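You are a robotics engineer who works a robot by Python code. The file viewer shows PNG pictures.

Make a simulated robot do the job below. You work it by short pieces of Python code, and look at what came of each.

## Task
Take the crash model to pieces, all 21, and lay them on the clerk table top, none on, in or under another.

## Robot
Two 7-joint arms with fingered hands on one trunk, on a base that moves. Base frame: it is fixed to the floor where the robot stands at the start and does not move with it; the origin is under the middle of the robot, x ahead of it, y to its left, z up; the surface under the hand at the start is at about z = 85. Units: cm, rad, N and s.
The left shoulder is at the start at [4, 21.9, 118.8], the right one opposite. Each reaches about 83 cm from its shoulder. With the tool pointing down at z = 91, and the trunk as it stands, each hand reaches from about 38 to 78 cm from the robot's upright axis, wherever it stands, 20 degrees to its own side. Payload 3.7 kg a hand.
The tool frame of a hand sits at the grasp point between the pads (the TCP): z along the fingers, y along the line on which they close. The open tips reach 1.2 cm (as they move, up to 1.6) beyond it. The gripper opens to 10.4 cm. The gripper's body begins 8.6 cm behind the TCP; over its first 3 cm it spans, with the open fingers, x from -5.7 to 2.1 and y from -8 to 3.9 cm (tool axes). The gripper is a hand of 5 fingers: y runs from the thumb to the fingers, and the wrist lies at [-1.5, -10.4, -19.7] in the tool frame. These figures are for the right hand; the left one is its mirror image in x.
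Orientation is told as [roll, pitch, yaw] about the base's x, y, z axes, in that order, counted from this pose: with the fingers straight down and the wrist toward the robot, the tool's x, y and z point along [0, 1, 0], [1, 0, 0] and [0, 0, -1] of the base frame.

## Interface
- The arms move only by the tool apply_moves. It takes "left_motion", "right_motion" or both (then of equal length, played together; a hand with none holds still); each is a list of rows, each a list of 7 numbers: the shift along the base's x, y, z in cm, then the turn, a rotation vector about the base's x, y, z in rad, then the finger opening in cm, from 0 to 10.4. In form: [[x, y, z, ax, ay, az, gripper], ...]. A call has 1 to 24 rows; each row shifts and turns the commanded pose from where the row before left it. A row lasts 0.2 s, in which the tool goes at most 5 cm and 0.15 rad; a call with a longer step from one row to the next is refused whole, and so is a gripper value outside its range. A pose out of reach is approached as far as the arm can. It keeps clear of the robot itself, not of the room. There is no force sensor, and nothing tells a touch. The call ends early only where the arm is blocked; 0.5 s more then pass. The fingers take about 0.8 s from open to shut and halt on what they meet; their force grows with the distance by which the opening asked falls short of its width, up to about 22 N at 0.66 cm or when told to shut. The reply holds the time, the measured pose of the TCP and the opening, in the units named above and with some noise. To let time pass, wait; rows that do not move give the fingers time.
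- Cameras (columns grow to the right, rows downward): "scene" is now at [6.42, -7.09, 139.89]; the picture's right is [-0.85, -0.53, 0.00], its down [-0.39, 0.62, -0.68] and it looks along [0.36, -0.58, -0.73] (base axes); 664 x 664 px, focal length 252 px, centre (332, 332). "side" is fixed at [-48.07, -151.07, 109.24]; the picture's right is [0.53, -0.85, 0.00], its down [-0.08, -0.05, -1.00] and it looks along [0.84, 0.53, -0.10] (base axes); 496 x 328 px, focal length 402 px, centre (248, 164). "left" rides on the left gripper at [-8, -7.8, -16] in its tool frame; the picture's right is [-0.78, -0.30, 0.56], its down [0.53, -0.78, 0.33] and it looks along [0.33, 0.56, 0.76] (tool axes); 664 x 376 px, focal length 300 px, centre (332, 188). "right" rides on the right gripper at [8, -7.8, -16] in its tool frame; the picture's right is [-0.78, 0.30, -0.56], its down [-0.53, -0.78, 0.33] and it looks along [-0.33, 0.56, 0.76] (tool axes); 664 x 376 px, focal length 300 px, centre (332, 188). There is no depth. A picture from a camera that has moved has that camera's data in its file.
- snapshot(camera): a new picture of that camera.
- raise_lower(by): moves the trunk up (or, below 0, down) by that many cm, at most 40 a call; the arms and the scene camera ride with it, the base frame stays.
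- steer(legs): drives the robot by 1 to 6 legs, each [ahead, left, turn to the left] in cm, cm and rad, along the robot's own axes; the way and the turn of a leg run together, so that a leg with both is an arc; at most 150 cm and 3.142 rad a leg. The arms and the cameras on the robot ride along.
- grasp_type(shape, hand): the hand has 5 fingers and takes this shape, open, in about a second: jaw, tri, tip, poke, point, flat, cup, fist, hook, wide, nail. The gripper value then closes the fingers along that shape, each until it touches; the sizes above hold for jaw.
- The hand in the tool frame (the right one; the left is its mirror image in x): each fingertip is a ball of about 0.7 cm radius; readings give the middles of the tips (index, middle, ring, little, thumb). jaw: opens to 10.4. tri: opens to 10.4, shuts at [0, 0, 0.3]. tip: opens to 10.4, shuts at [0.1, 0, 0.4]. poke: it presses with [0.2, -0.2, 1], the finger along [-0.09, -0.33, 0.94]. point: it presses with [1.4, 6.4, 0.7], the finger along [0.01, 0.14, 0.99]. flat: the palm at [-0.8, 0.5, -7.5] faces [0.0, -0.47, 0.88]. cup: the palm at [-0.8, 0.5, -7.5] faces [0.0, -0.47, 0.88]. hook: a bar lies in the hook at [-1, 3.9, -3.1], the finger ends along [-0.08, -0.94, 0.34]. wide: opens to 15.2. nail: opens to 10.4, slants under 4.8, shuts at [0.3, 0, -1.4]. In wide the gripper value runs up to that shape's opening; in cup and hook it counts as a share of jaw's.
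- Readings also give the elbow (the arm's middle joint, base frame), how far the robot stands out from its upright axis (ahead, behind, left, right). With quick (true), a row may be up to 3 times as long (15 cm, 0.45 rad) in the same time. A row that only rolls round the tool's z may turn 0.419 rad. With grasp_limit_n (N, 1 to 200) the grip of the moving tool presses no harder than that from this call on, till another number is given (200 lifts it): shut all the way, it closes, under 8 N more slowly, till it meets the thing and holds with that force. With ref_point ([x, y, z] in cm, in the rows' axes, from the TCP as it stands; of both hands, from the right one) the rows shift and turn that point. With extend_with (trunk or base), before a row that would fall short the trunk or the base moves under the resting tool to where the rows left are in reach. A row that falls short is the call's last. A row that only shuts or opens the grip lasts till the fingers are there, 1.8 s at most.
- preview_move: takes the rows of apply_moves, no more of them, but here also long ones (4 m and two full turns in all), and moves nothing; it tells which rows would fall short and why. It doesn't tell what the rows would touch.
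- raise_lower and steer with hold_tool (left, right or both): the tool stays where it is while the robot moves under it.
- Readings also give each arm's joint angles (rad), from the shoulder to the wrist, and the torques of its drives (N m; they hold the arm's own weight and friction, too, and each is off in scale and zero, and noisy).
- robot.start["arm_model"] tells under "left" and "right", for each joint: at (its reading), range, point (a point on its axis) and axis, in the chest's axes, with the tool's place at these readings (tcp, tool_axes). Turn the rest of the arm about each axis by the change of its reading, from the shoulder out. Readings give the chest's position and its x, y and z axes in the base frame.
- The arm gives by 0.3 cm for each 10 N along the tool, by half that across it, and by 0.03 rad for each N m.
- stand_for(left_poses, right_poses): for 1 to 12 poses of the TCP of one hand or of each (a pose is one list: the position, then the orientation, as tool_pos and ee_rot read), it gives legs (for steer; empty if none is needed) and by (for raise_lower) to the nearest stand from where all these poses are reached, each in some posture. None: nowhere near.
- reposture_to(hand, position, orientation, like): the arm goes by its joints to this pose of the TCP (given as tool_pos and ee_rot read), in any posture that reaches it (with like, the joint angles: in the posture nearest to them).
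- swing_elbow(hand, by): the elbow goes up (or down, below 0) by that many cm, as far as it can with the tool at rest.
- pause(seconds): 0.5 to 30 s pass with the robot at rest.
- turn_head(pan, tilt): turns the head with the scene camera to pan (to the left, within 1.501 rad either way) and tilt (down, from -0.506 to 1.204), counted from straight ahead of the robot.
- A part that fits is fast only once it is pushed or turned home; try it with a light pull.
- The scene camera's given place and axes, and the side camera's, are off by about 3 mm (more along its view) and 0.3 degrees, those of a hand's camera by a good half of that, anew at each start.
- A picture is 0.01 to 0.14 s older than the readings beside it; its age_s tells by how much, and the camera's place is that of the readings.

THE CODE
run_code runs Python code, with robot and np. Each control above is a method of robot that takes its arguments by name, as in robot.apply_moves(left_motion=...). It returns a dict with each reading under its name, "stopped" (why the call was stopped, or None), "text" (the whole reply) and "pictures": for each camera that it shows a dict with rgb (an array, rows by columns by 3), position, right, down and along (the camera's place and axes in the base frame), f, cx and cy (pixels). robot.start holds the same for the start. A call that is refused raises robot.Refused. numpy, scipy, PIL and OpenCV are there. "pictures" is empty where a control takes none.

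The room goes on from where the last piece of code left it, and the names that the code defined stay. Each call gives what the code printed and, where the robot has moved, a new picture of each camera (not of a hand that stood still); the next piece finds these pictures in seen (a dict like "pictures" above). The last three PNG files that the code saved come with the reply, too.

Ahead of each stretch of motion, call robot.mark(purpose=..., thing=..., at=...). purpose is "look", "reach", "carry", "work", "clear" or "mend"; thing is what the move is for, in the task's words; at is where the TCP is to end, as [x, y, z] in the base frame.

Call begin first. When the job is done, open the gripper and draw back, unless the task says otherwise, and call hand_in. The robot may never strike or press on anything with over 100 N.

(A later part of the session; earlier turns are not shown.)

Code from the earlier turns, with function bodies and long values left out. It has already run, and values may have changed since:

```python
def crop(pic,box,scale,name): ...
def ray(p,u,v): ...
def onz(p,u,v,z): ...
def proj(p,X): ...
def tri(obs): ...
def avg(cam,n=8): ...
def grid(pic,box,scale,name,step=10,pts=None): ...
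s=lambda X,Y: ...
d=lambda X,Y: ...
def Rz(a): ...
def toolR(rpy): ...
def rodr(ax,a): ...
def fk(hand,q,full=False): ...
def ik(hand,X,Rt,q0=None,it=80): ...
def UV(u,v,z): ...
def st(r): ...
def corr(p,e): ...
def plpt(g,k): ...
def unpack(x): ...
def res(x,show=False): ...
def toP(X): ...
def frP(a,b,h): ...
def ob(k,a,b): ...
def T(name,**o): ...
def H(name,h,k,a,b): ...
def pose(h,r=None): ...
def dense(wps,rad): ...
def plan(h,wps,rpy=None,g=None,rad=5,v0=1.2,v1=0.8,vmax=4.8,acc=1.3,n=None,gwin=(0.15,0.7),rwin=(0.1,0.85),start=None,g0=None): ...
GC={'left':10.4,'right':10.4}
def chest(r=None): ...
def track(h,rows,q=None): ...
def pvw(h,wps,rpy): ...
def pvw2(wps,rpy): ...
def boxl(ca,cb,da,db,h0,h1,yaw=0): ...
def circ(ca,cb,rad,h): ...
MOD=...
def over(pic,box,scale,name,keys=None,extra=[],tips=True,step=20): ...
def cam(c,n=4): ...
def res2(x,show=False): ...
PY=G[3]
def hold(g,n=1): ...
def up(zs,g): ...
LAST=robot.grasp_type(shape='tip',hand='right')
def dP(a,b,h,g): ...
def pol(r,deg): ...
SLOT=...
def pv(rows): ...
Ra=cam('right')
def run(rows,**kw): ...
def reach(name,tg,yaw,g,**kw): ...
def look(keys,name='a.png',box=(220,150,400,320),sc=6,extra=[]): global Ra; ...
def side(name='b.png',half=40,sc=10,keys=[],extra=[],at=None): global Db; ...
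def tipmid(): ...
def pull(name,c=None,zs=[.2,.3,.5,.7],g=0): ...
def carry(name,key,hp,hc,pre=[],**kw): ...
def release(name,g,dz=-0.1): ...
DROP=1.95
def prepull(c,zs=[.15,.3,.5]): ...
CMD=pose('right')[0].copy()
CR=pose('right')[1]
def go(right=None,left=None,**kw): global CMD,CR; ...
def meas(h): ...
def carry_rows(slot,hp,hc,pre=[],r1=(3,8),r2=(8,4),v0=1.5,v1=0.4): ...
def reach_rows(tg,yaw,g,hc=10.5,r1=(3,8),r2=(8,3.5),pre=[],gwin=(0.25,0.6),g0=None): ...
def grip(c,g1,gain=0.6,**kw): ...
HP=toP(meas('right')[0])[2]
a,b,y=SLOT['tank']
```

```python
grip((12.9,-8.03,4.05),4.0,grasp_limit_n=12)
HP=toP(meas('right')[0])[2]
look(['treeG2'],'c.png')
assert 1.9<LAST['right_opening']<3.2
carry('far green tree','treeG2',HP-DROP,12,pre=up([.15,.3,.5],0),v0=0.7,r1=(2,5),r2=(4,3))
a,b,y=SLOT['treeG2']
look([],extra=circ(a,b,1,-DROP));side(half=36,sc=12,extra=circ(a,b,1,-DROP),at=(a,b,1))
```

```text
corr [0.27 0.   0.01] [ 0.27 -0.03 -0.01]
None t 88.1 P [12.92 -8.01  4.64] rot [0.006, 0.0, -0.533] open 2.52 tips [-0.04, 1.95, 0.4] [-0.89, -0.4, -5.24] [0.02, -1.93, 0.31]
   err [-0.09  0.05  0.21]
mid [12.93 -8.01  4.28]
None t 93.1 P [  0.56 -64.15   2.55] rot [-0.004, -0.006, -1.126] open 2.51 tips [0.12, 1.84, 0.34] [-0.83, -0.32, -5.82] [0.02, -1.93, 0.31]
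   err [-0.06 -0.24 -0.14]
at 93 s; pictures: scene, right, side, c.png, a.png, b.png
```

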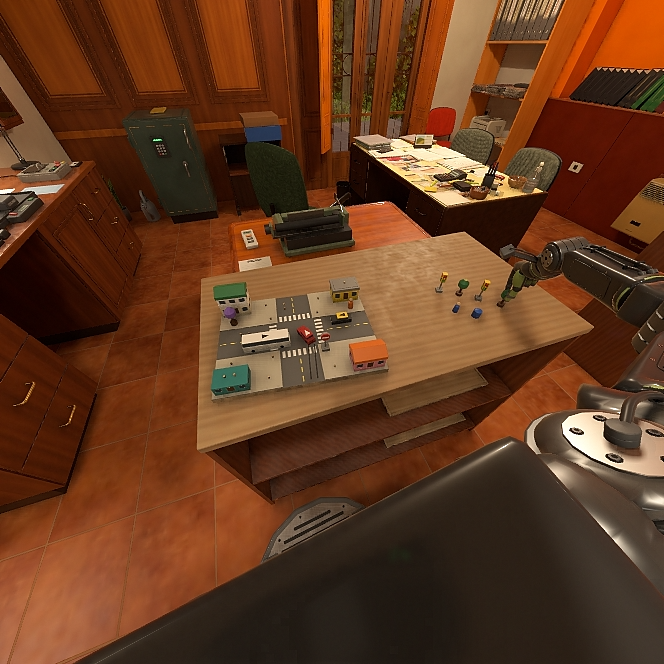

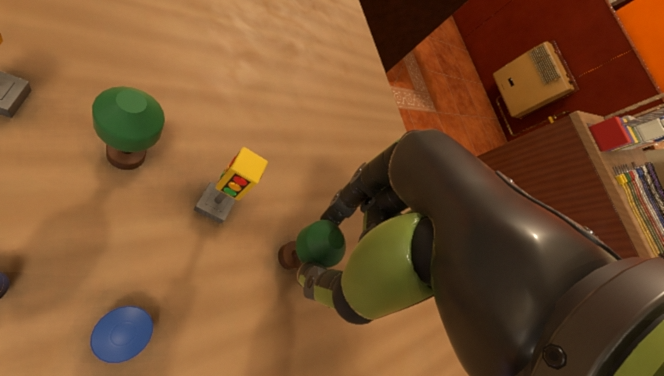

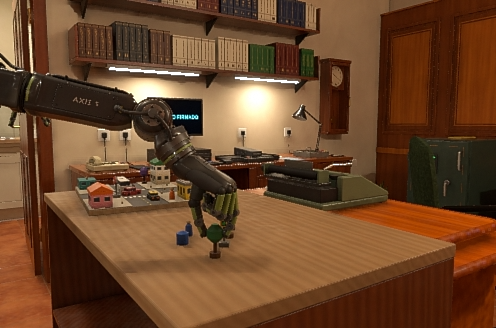

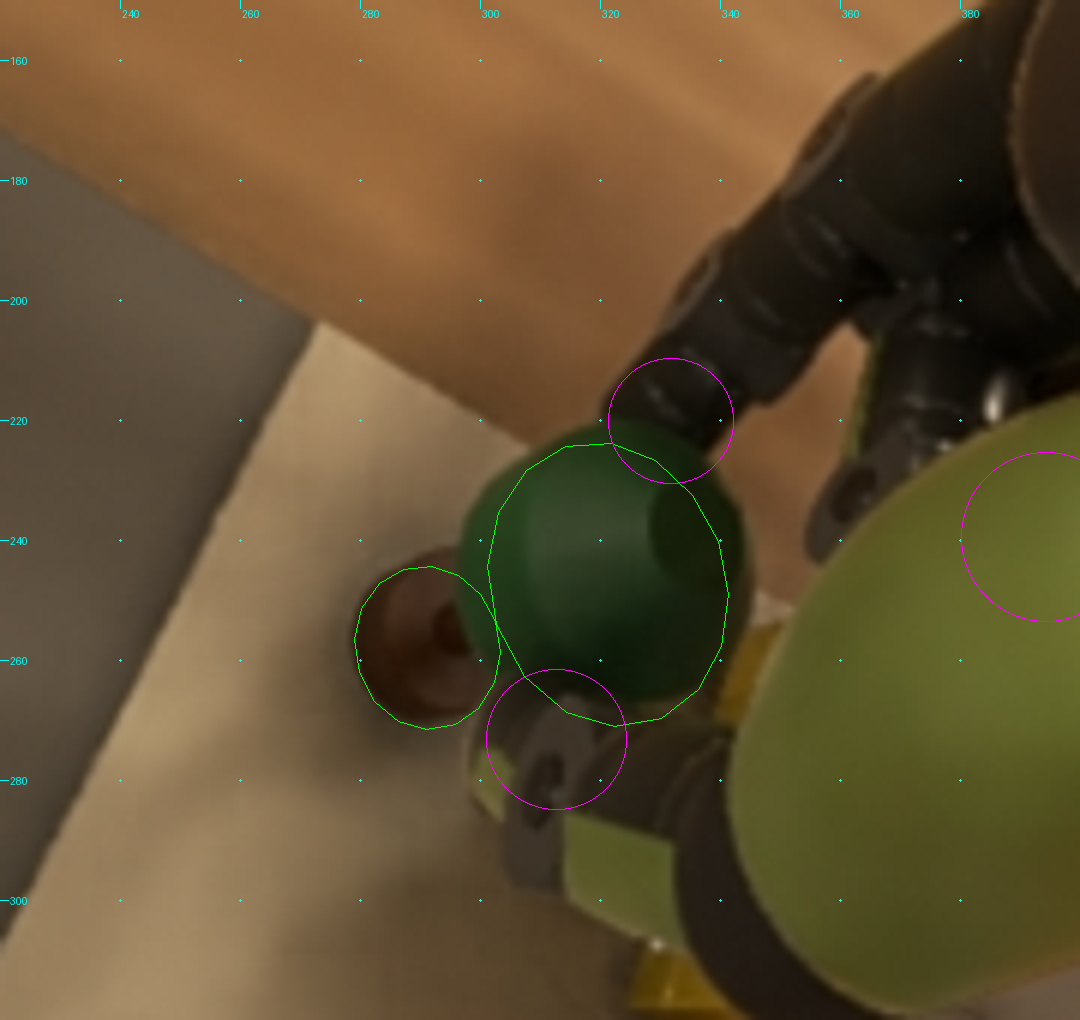

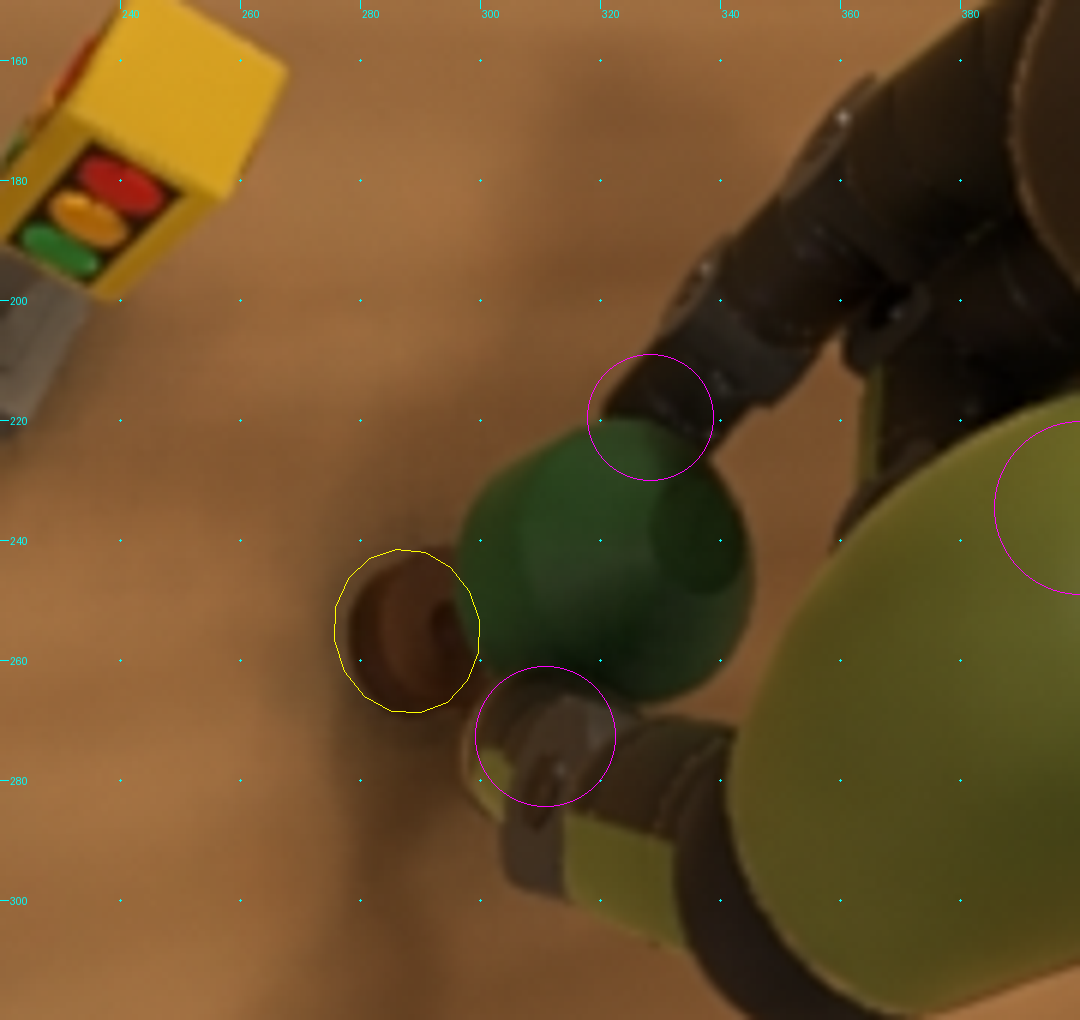

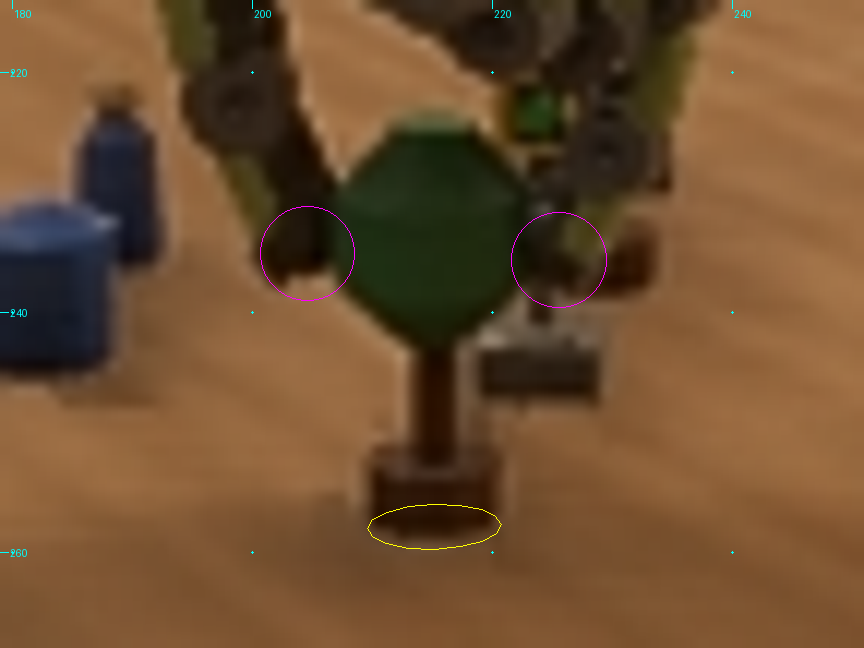

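```python
release('far green tree',4.4,0)
MOD['stop']=boxl(-6.85,-6.85,0.8,2.4,3.9,6.3)+boxl(-6.85,-6.85,2,2,0,0.8)
reach('road sign',(-6.85,-6.85,5.25),0,2.6,hc=9.5,r1=(3,6),r2=(5,2.5))
look(['stop']);side()
```

```text
None t 95.2 P [  0.67 -63.87   2.57] rot [-0.004, -0.005, -1.125] open 4.45 tips [0.06, 2.89, 0.37] [-0.86, -0.28, -4.8] [0.01, -2.95, 0.29]
   err [ 0.06  0.12 -0.08]
None t 99.6 P [-6.88 -6.87  5.23] rot [-0.002, 0.002, -0.536] open 2.53 tips [0.01, 1.89, 0.35] [-0.89, -0.49, -4.69] [0.03, -2.1, 0.25]
   err [-0.03 -0.02 -0.02]
at 100 s; pictures: scene, right, side, a.png, b.png
```

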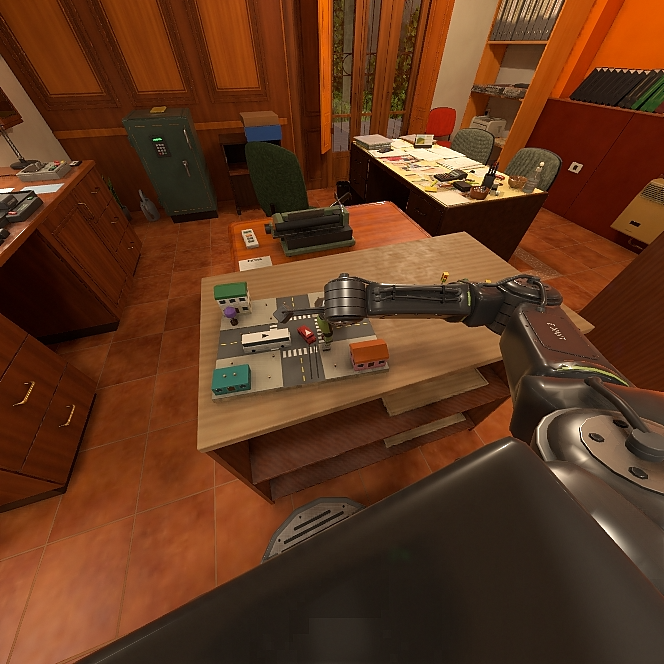

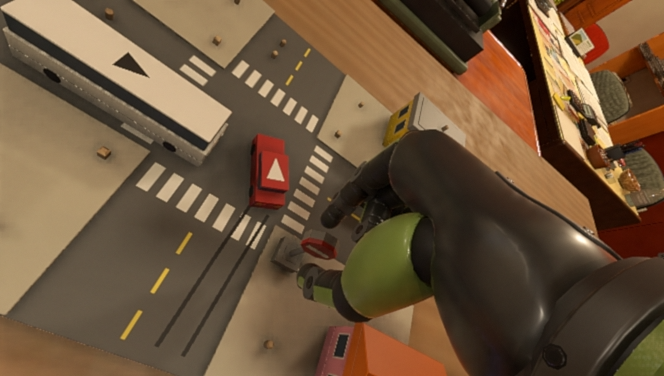

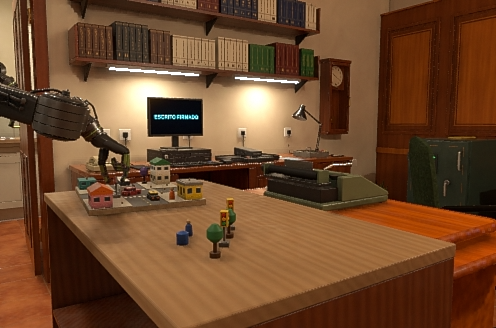

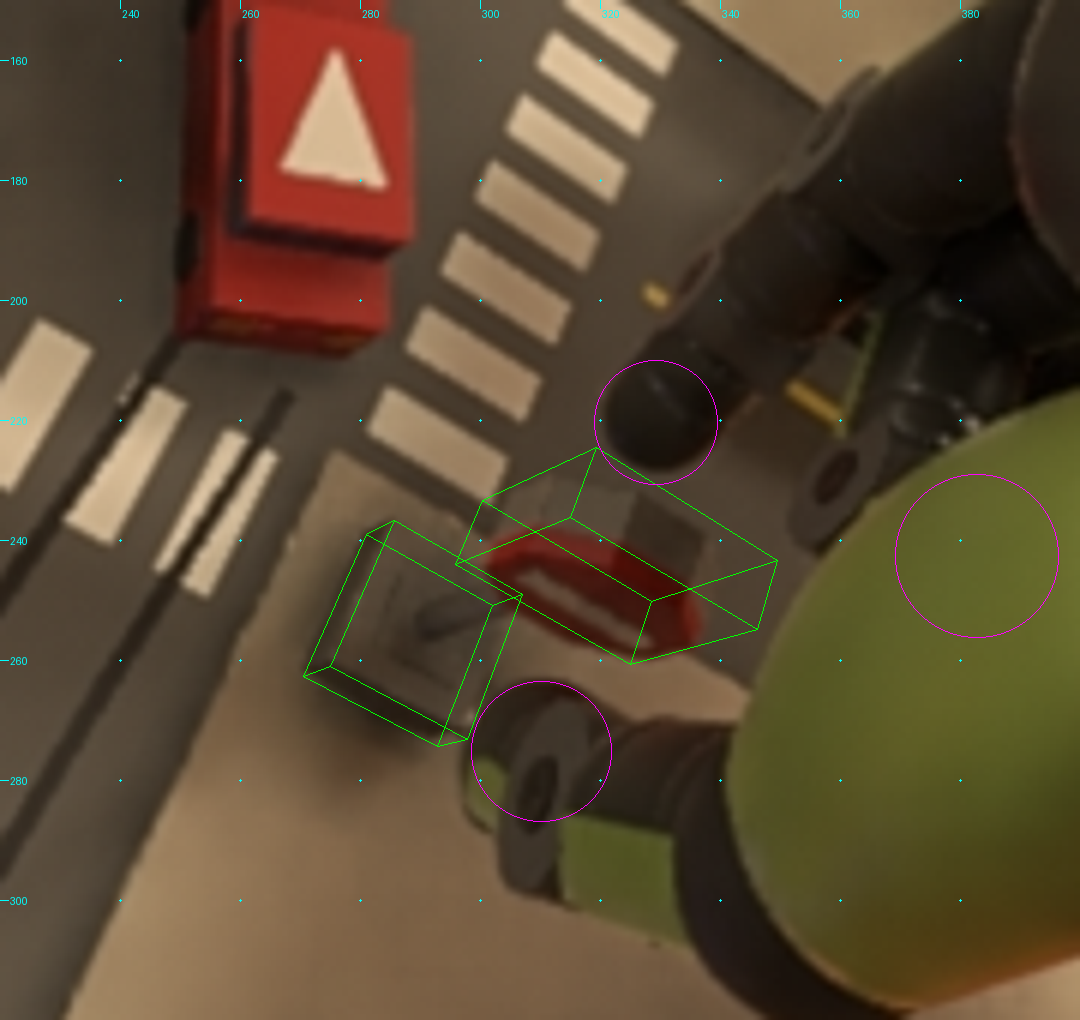

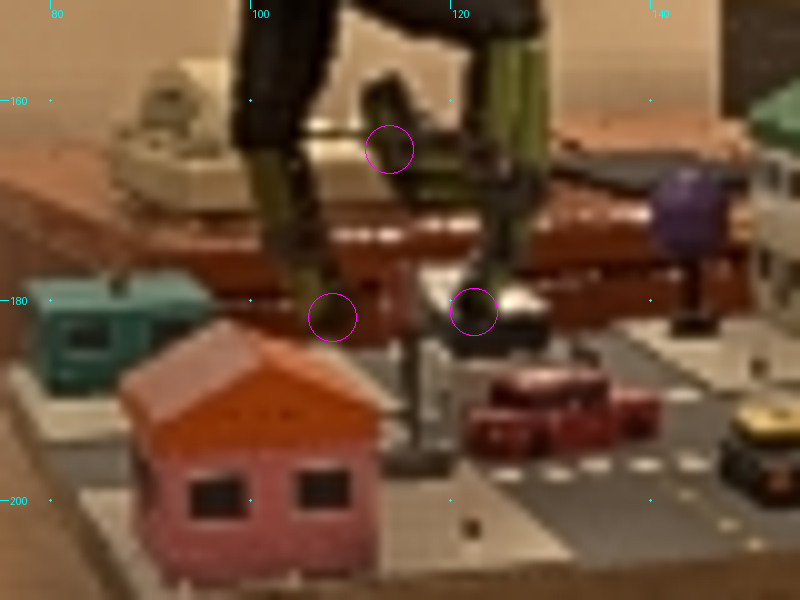

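```python
Rstop=Ra
grip((-6.92,-6.85,4.92),2.2,grasp_limit_n=14)
HP=toP(meas('right')[0])[2]
look(['stop'],'c.png')
assert 0.25<LAST['right_opening']<1.3
carry('road sign','stop',HP-DROP,11.3,pre=prepull((-6.92,-6.85)),v0=0.7,r1=(2,6),r2=(4,3))
a,b,y=SLOT['stop']
look([],extra=boxl(a,b,2,2,-DROP,-DROP,y));side(half=40,sc=11,extra=boxl(a,b,2,2,-DROP,-DROP,y),at=(a,b,1))
```

```text
corr [ 0.07  0.   -0.01] [ 0.05 -0.01 -0.02]
None t 101.3 P [-6.87 -6.88  5.23] rot [-0.002, 0.0, -0.536] open 0.62 tips [0.11, 0.86, 0.42] [-0.82, -0.41, -5.21] [0.08, -1.0, 0.19]
   err [-0.01 -0.02 -0.01]
mid [-6.94 -6.78  4.92]
None t 106.2 P [ -3.94 -68.34   3.25] rot [0.002, -0.002, -1.21] open 0.62 tips [0.1, 0.79, 0.4] [-0.8, -0.22, -5.92] [0.12, -1.04, 0.17]
   err [-0.13 -0.04 -0.03]
at 106 s; pictures: scene, right, side, c.png, a.png, b.png
```

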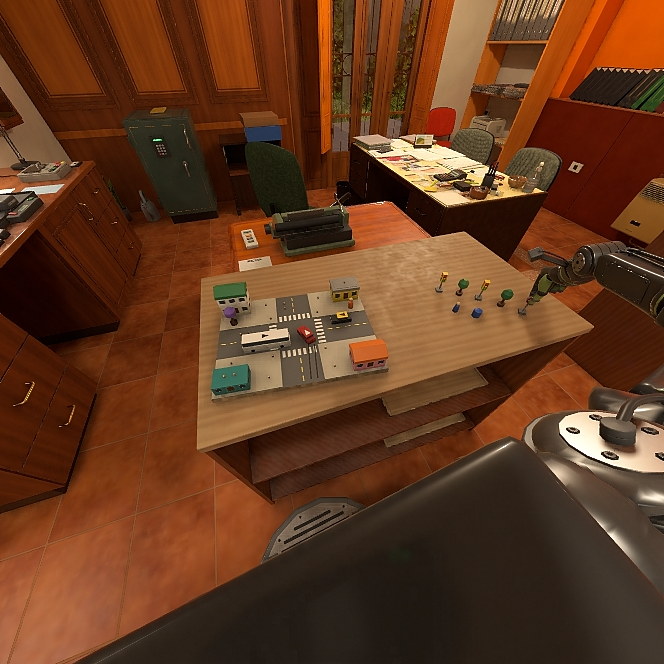

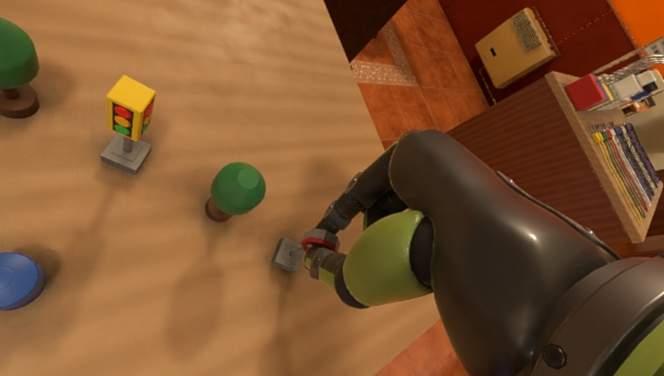

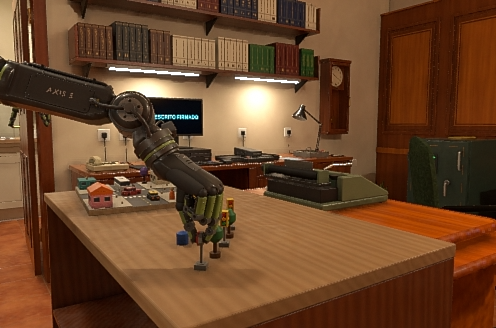

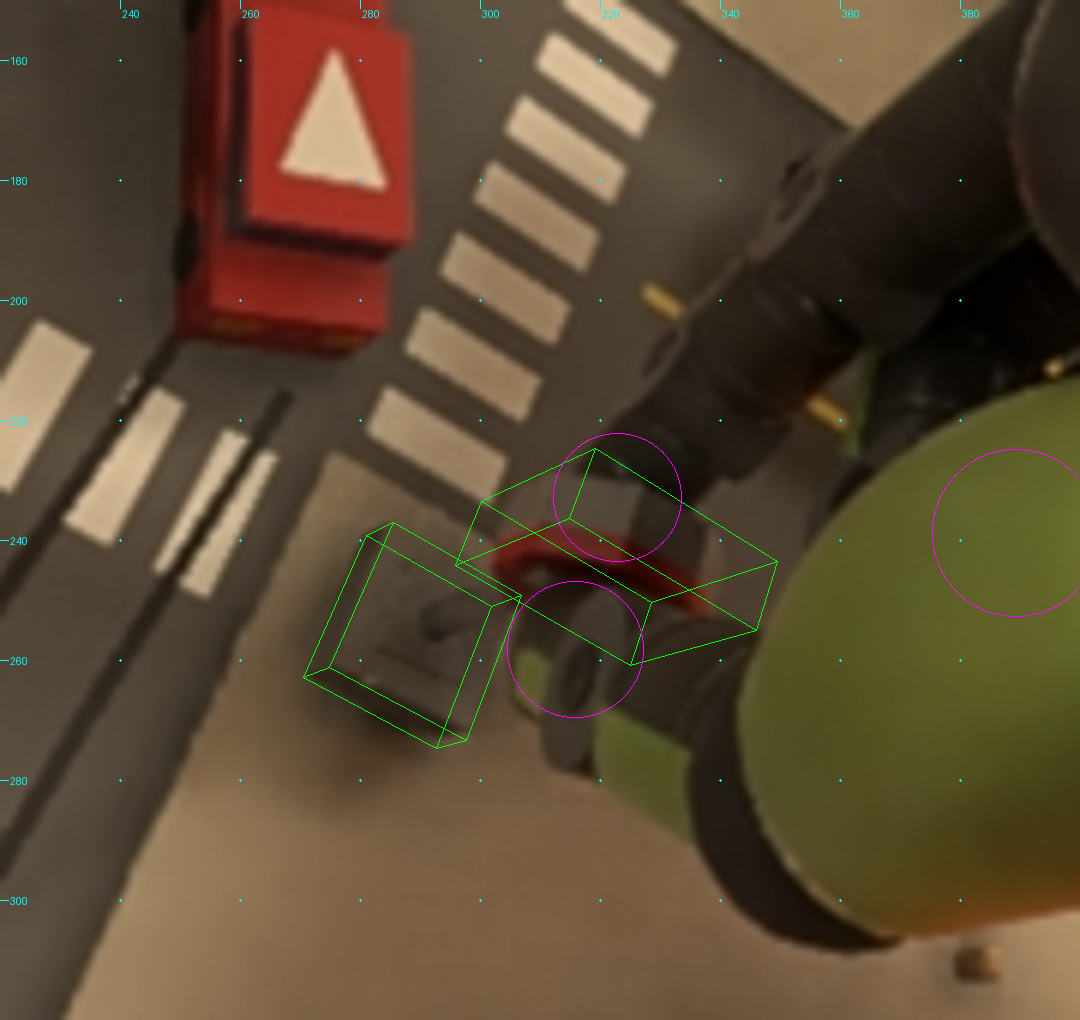

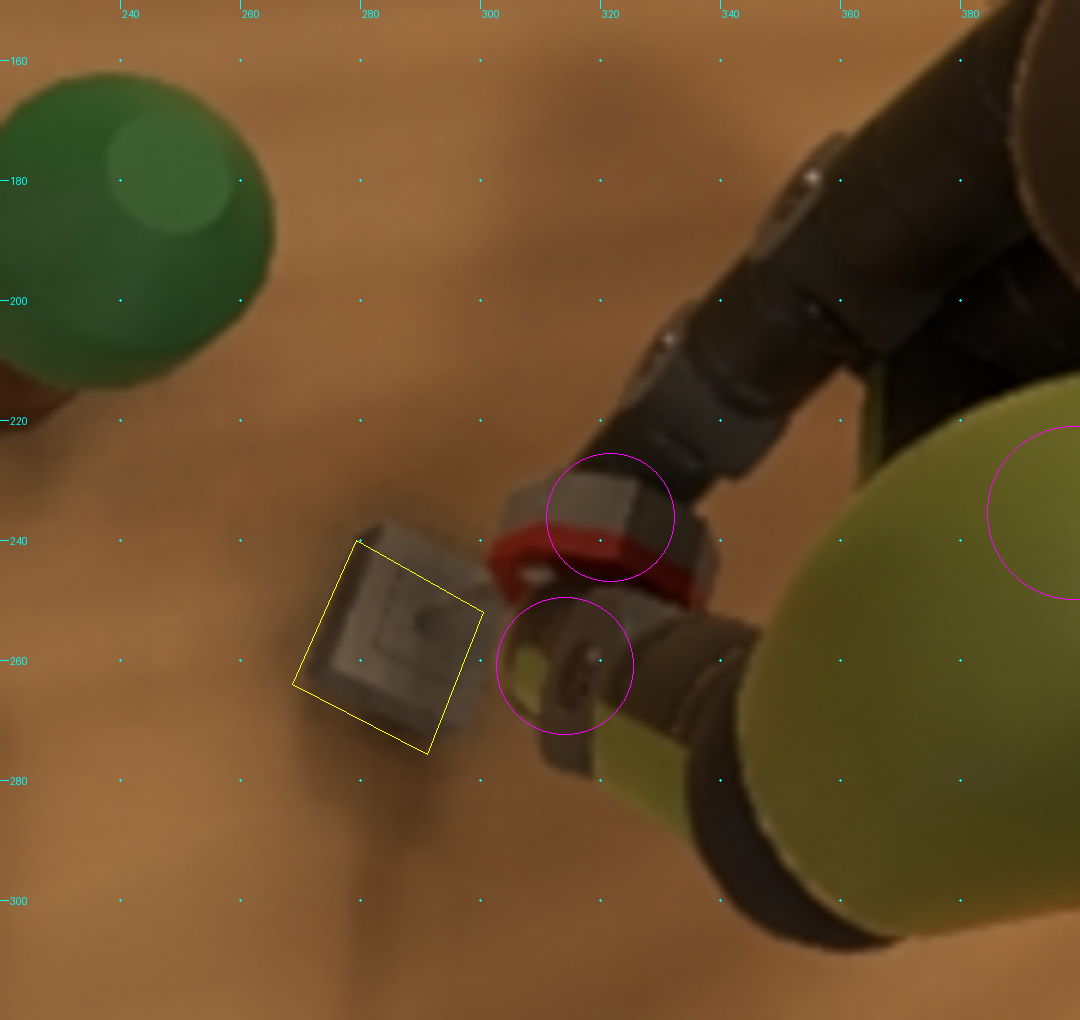

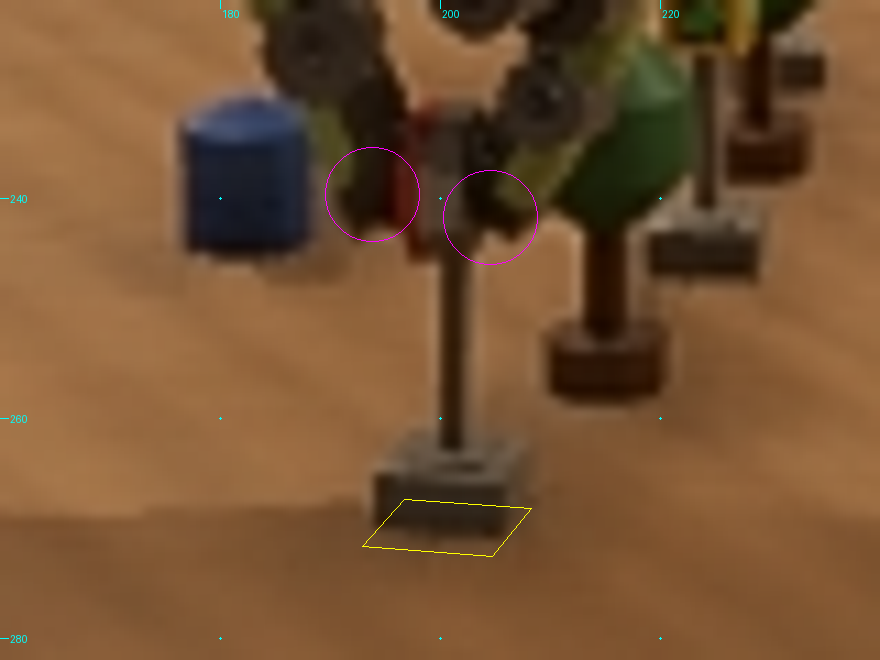

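```python
release('road sign',2.8,-0.08)
MOD['figO']=circ(7.05,-17,.8,0)+circ(7.05,-17,.55,3.2);MOD['yellow']=boxl(12.65,-16.2,5,7.8,0,3.65);MOD['froof']=boxl(12.65,-16.2,5.5,8.3,3.65,4.75)
rows=reach_rows((7.03,-17,1.6),-1.3,3.1,hc=8.5,r1=(2,5),r2=(4,2.5));print(len(rows),pv(rows))
reach('orange figure',(7.03,-17,1.6),-1.3,3.1,hc=8.5,r1=(2,5),r2=(4,2.5))
look(['figO','yellow','taxi']);side();print(LAST['right_joint angles'])
```

```text
None t 108.4 P [ -3.72 -68.28   3.22] rot [0.002, -0.002, -1.21] open 2.86 tips [0.06, 2.16, 0.4] [-0.95, -0.39, -4.63] [0.15, -2.15, 0.28]
   err [0.13 0.03 0.03]
16 every row is in reach
None t 112.8 P [  7.1  -16.83   1.82] rot [0.004, 0.002, -1.829] open 3.1 tips [0.05, 2.29, 0.35] [-0.95, -0.39, -4.63] [-0.03, -2.25, 0.34]
   err [0.07 0.17 0.22]
[1.269, 0.517, -1.368, 1.192, 0.756, -1.859, 2.084]
at 113 s; pictures: scene, right, side, a.png, b.png
```

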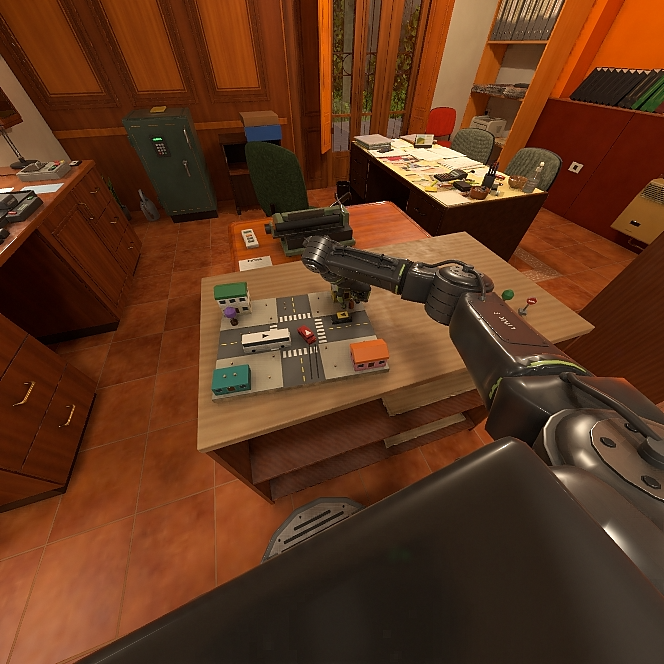

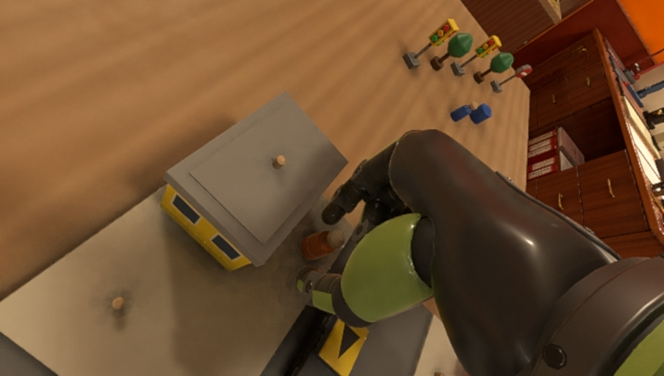

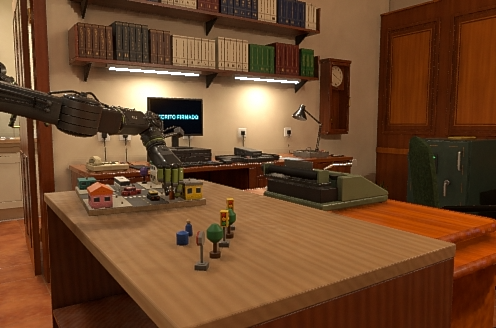

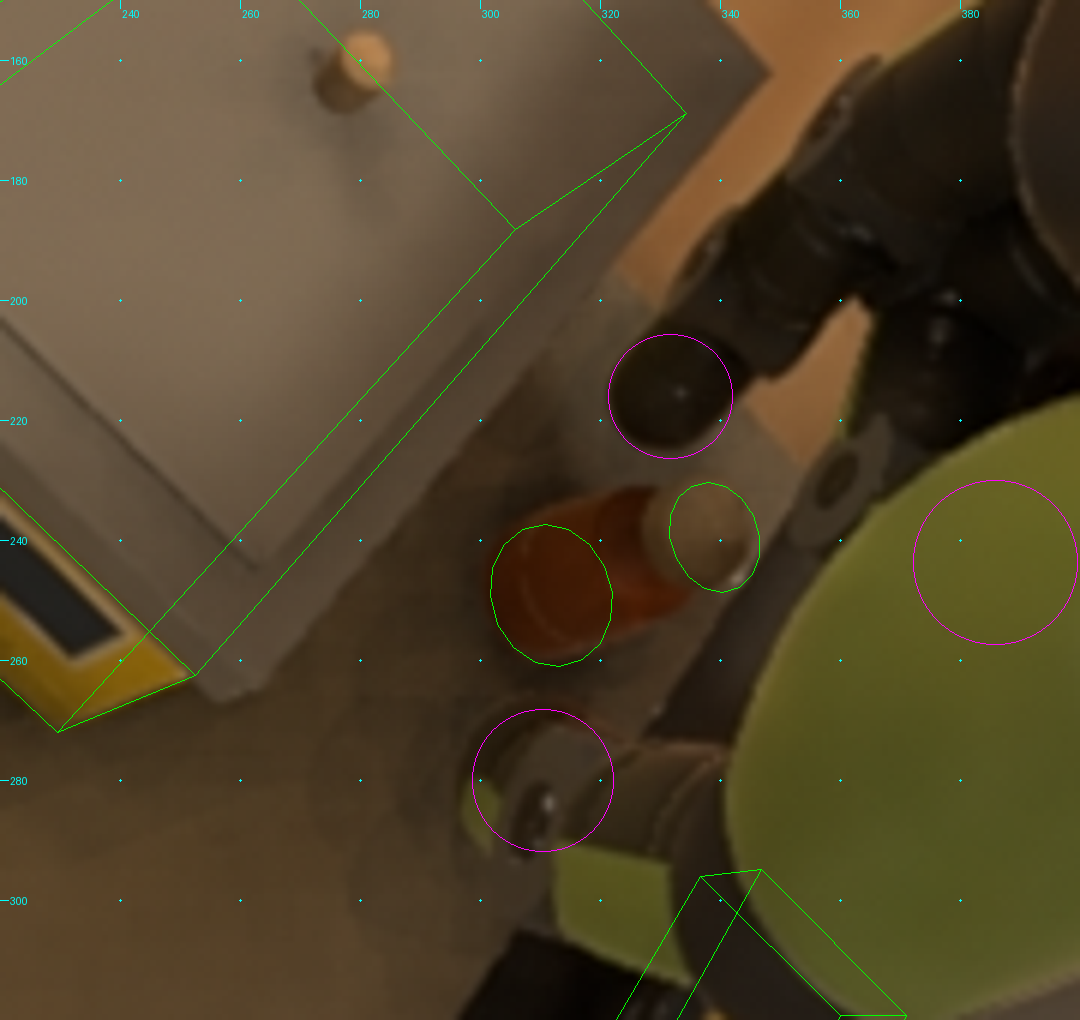

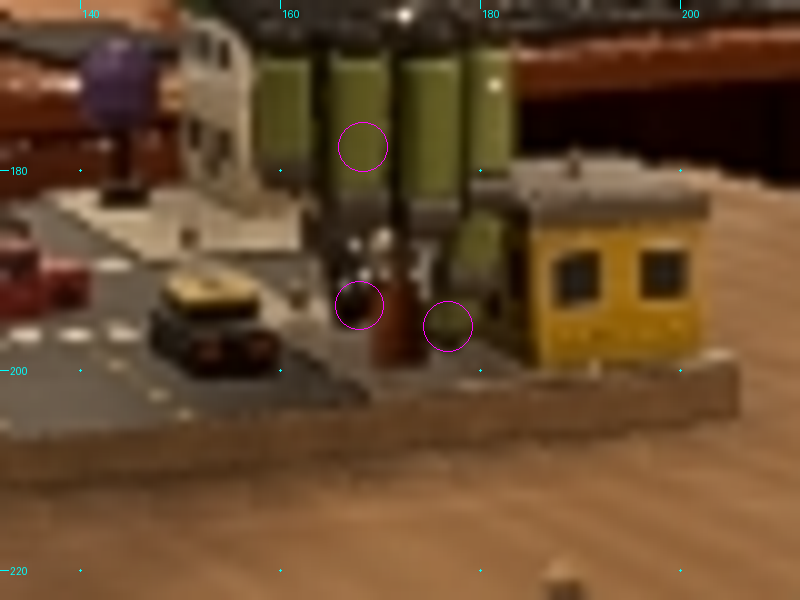

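```python
RfigO=Ra
grip((7.1,-17.03,1.35),2.7,grasp_limit_n=10)
HP=toP(meas('right')[0])[2]
look(['figO'],'c.png')
assert 0.8<LAST['right_opening']<1.8
carry('orange figure','figO',HP-DROP,7.5,pre=up([.15,.3,.5],0),v0=0.7,r1=(1.5,5),r2=(4,3))
a,b,y=SLOT['figO']
look([],extra=circ(a,b,.8,-DROP));side(half=30,sc=14,extra=circ(a,b,.8,-DROP))
```

```text
corr [-0.01 -0.18 -0.12] [ 0.02 -0.1  -0.02]
None t 114.5 P [  6.98 -16.98   1.77] rot [0.002, 0.0, -1.829] open 1.03 tips [0.08, 1.07, 0.36] [-0.89, -0.31, -5.3] [-0.05, -1.39, 0.25]
   err [-0.07 -0.03  0.1 ]
mid [  6.95 -16.83   1.46]
None t 119.3 P [ -5.95 -58.42  -0.2 ] rot [-0.002, 0.002, -1.136] open 1.04 tips [0.08, 1.07, 0.36] [-0.91, -0.21, -5.93] [0.08, -1.36, 0.34]
   err [ 0.03  0.12 -0.02]
at 119 s; pictures: scene, right, side, c.png, a.png, b.png
```

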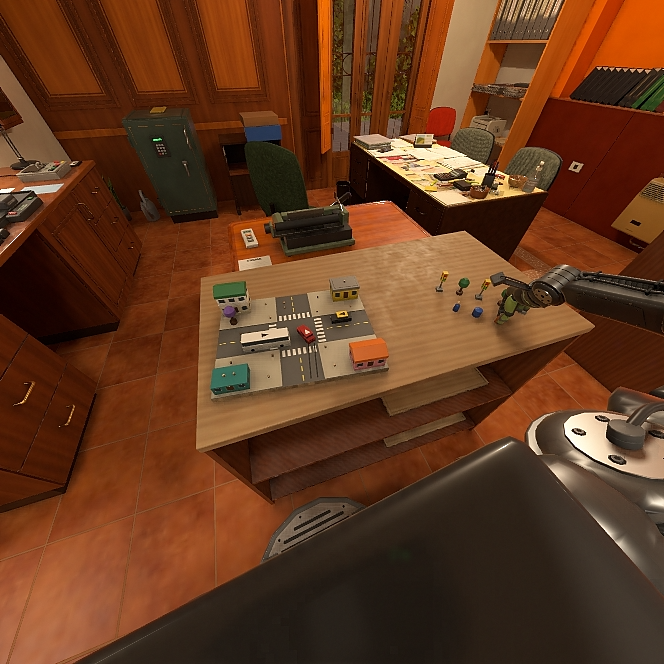

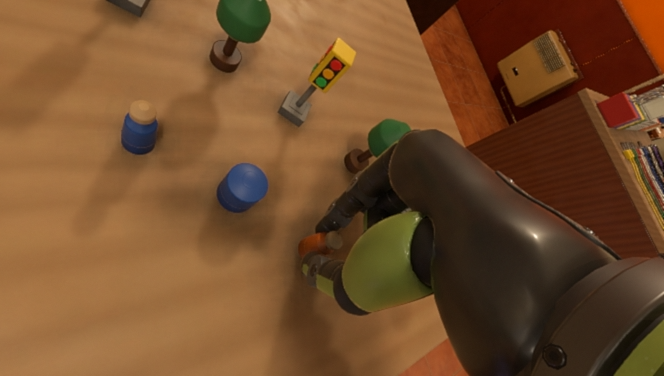

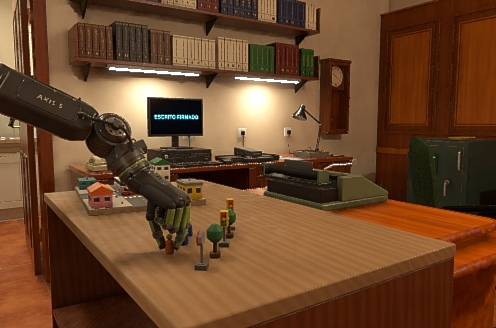

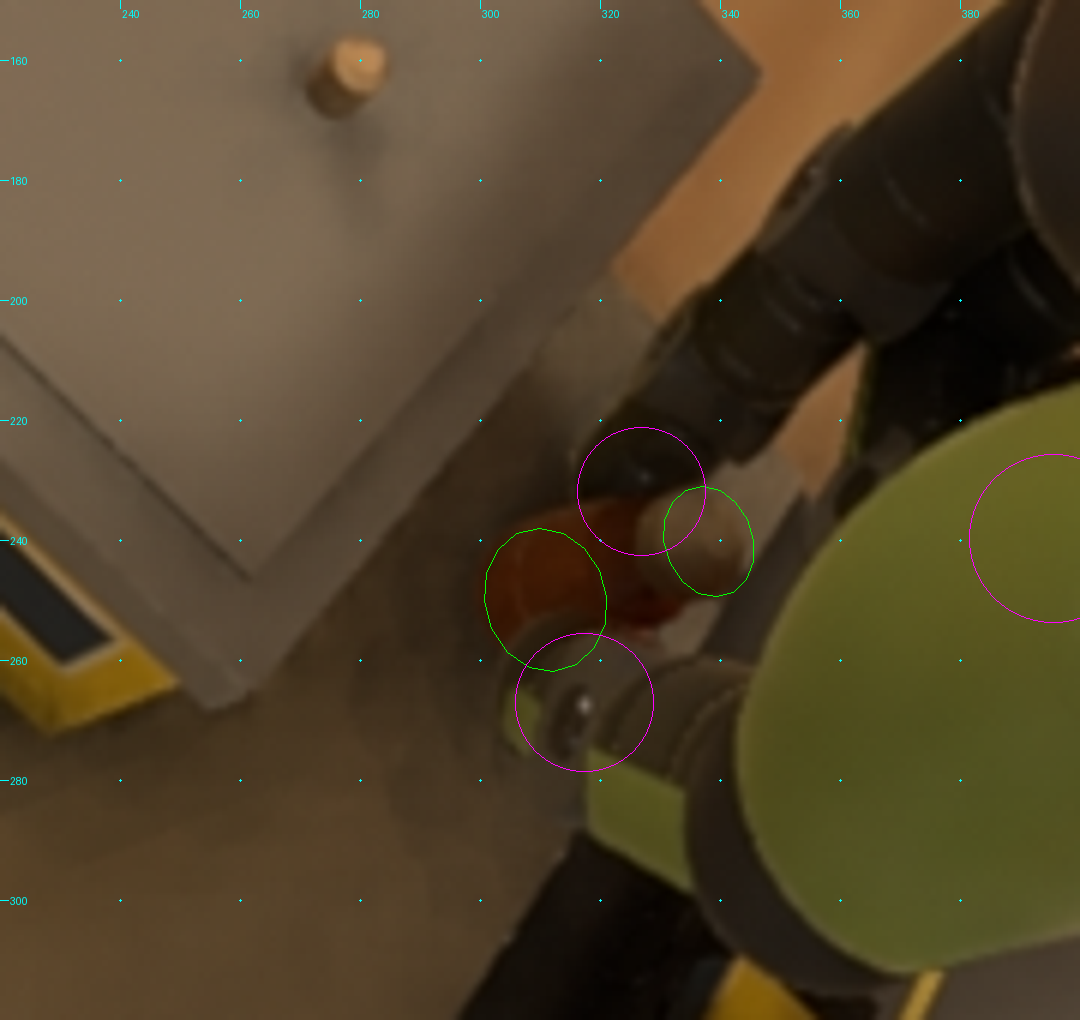

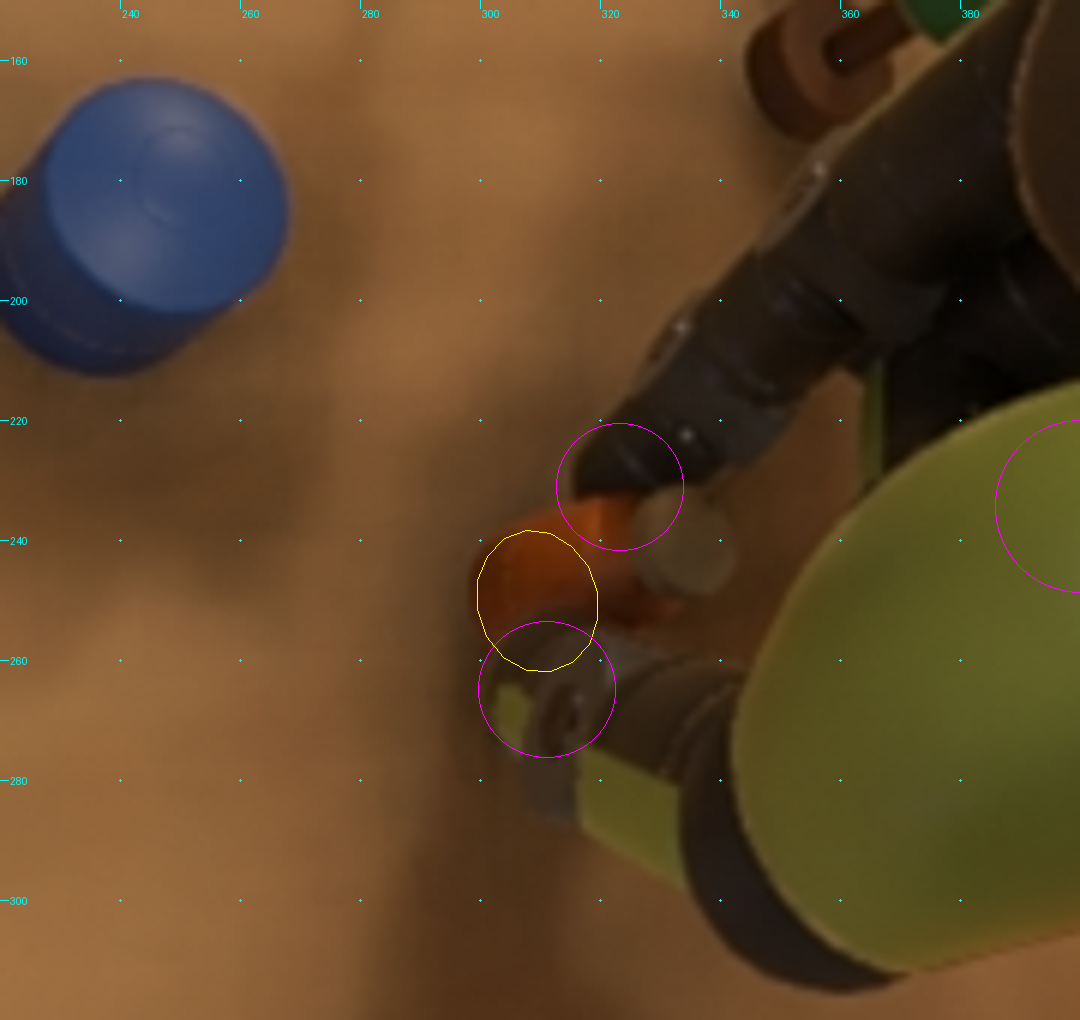

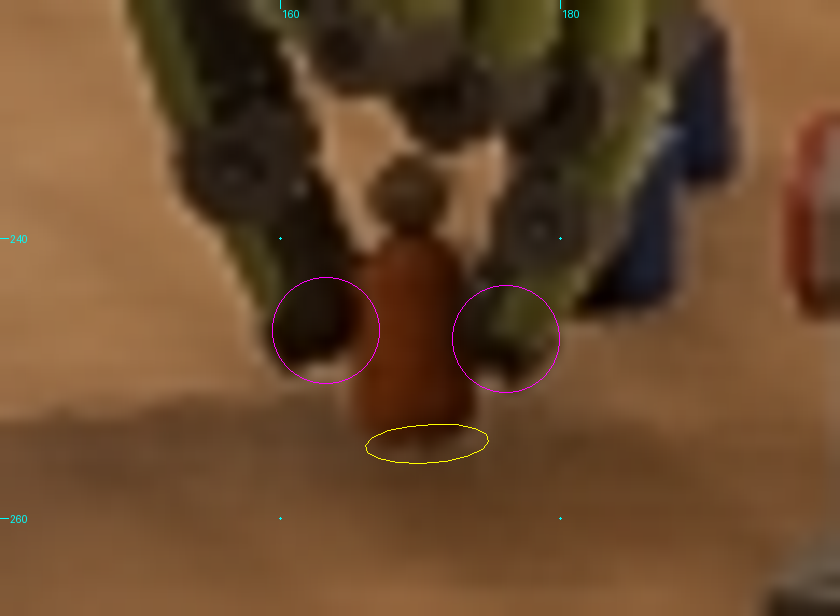

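```python
release('orange figure',3.1,-0.05)
rows=plan('right',[frP(*toP(CMD)[:2],8),frP(12.65,-16.2,7.6)],[0,0,PY],7.5,rad=[(3,6)],v0=1.2,v1=1,acc=1.2,rwin=(0.25,0.9),gwin=(0.4,0.9),start=(CMD.copy(),CR))
robot.mark(purpose='reach',thing='flat roof',at=list(frP(12.65,-16.2,4.4)))
run(rows)
LAST=robot.grasp_type(shape='tri',hand='right');GC['right']=10.4;print(LAST['time_s'],LAST['right_fingertips'],LAST['right_opening'])
look(['yellow','froof'],box=(180,140,400,340),sc=5);side(keys=['froof'])
```

```text
None t 121.0 P [ -5.85 -58.41  -0.26] rot [-0.002, 0.002, -1.136] open 3.09 tips [0.04, 2.27, 0.43] [-0.92, -0.48, -4.73] [0.02, -2.27, 0.29]
   err [ 0.12  0.08 -0.02]
None t 125.0 P [ 12.68 -16.16   7.37] rot [-0.004, -0.001, -0.532] open 7.31 tips [0.03, 4.43, 0.38] [-0.92, -0.48, -4.73] [-0.02, -4.4, 0.31]
   err [ 0.03  0.04 -0.23]
125.9 [[0.79, 5.8, 0.25], [-0.91, 5.22, 0.56], [-2.47, -0.69, -5.51], [-3.59, -0.74, -6.13], [-0.03, -5.88, 0.25]] 9.52
at 128 s; pictures: scene, right, side, a.png, b.png
```

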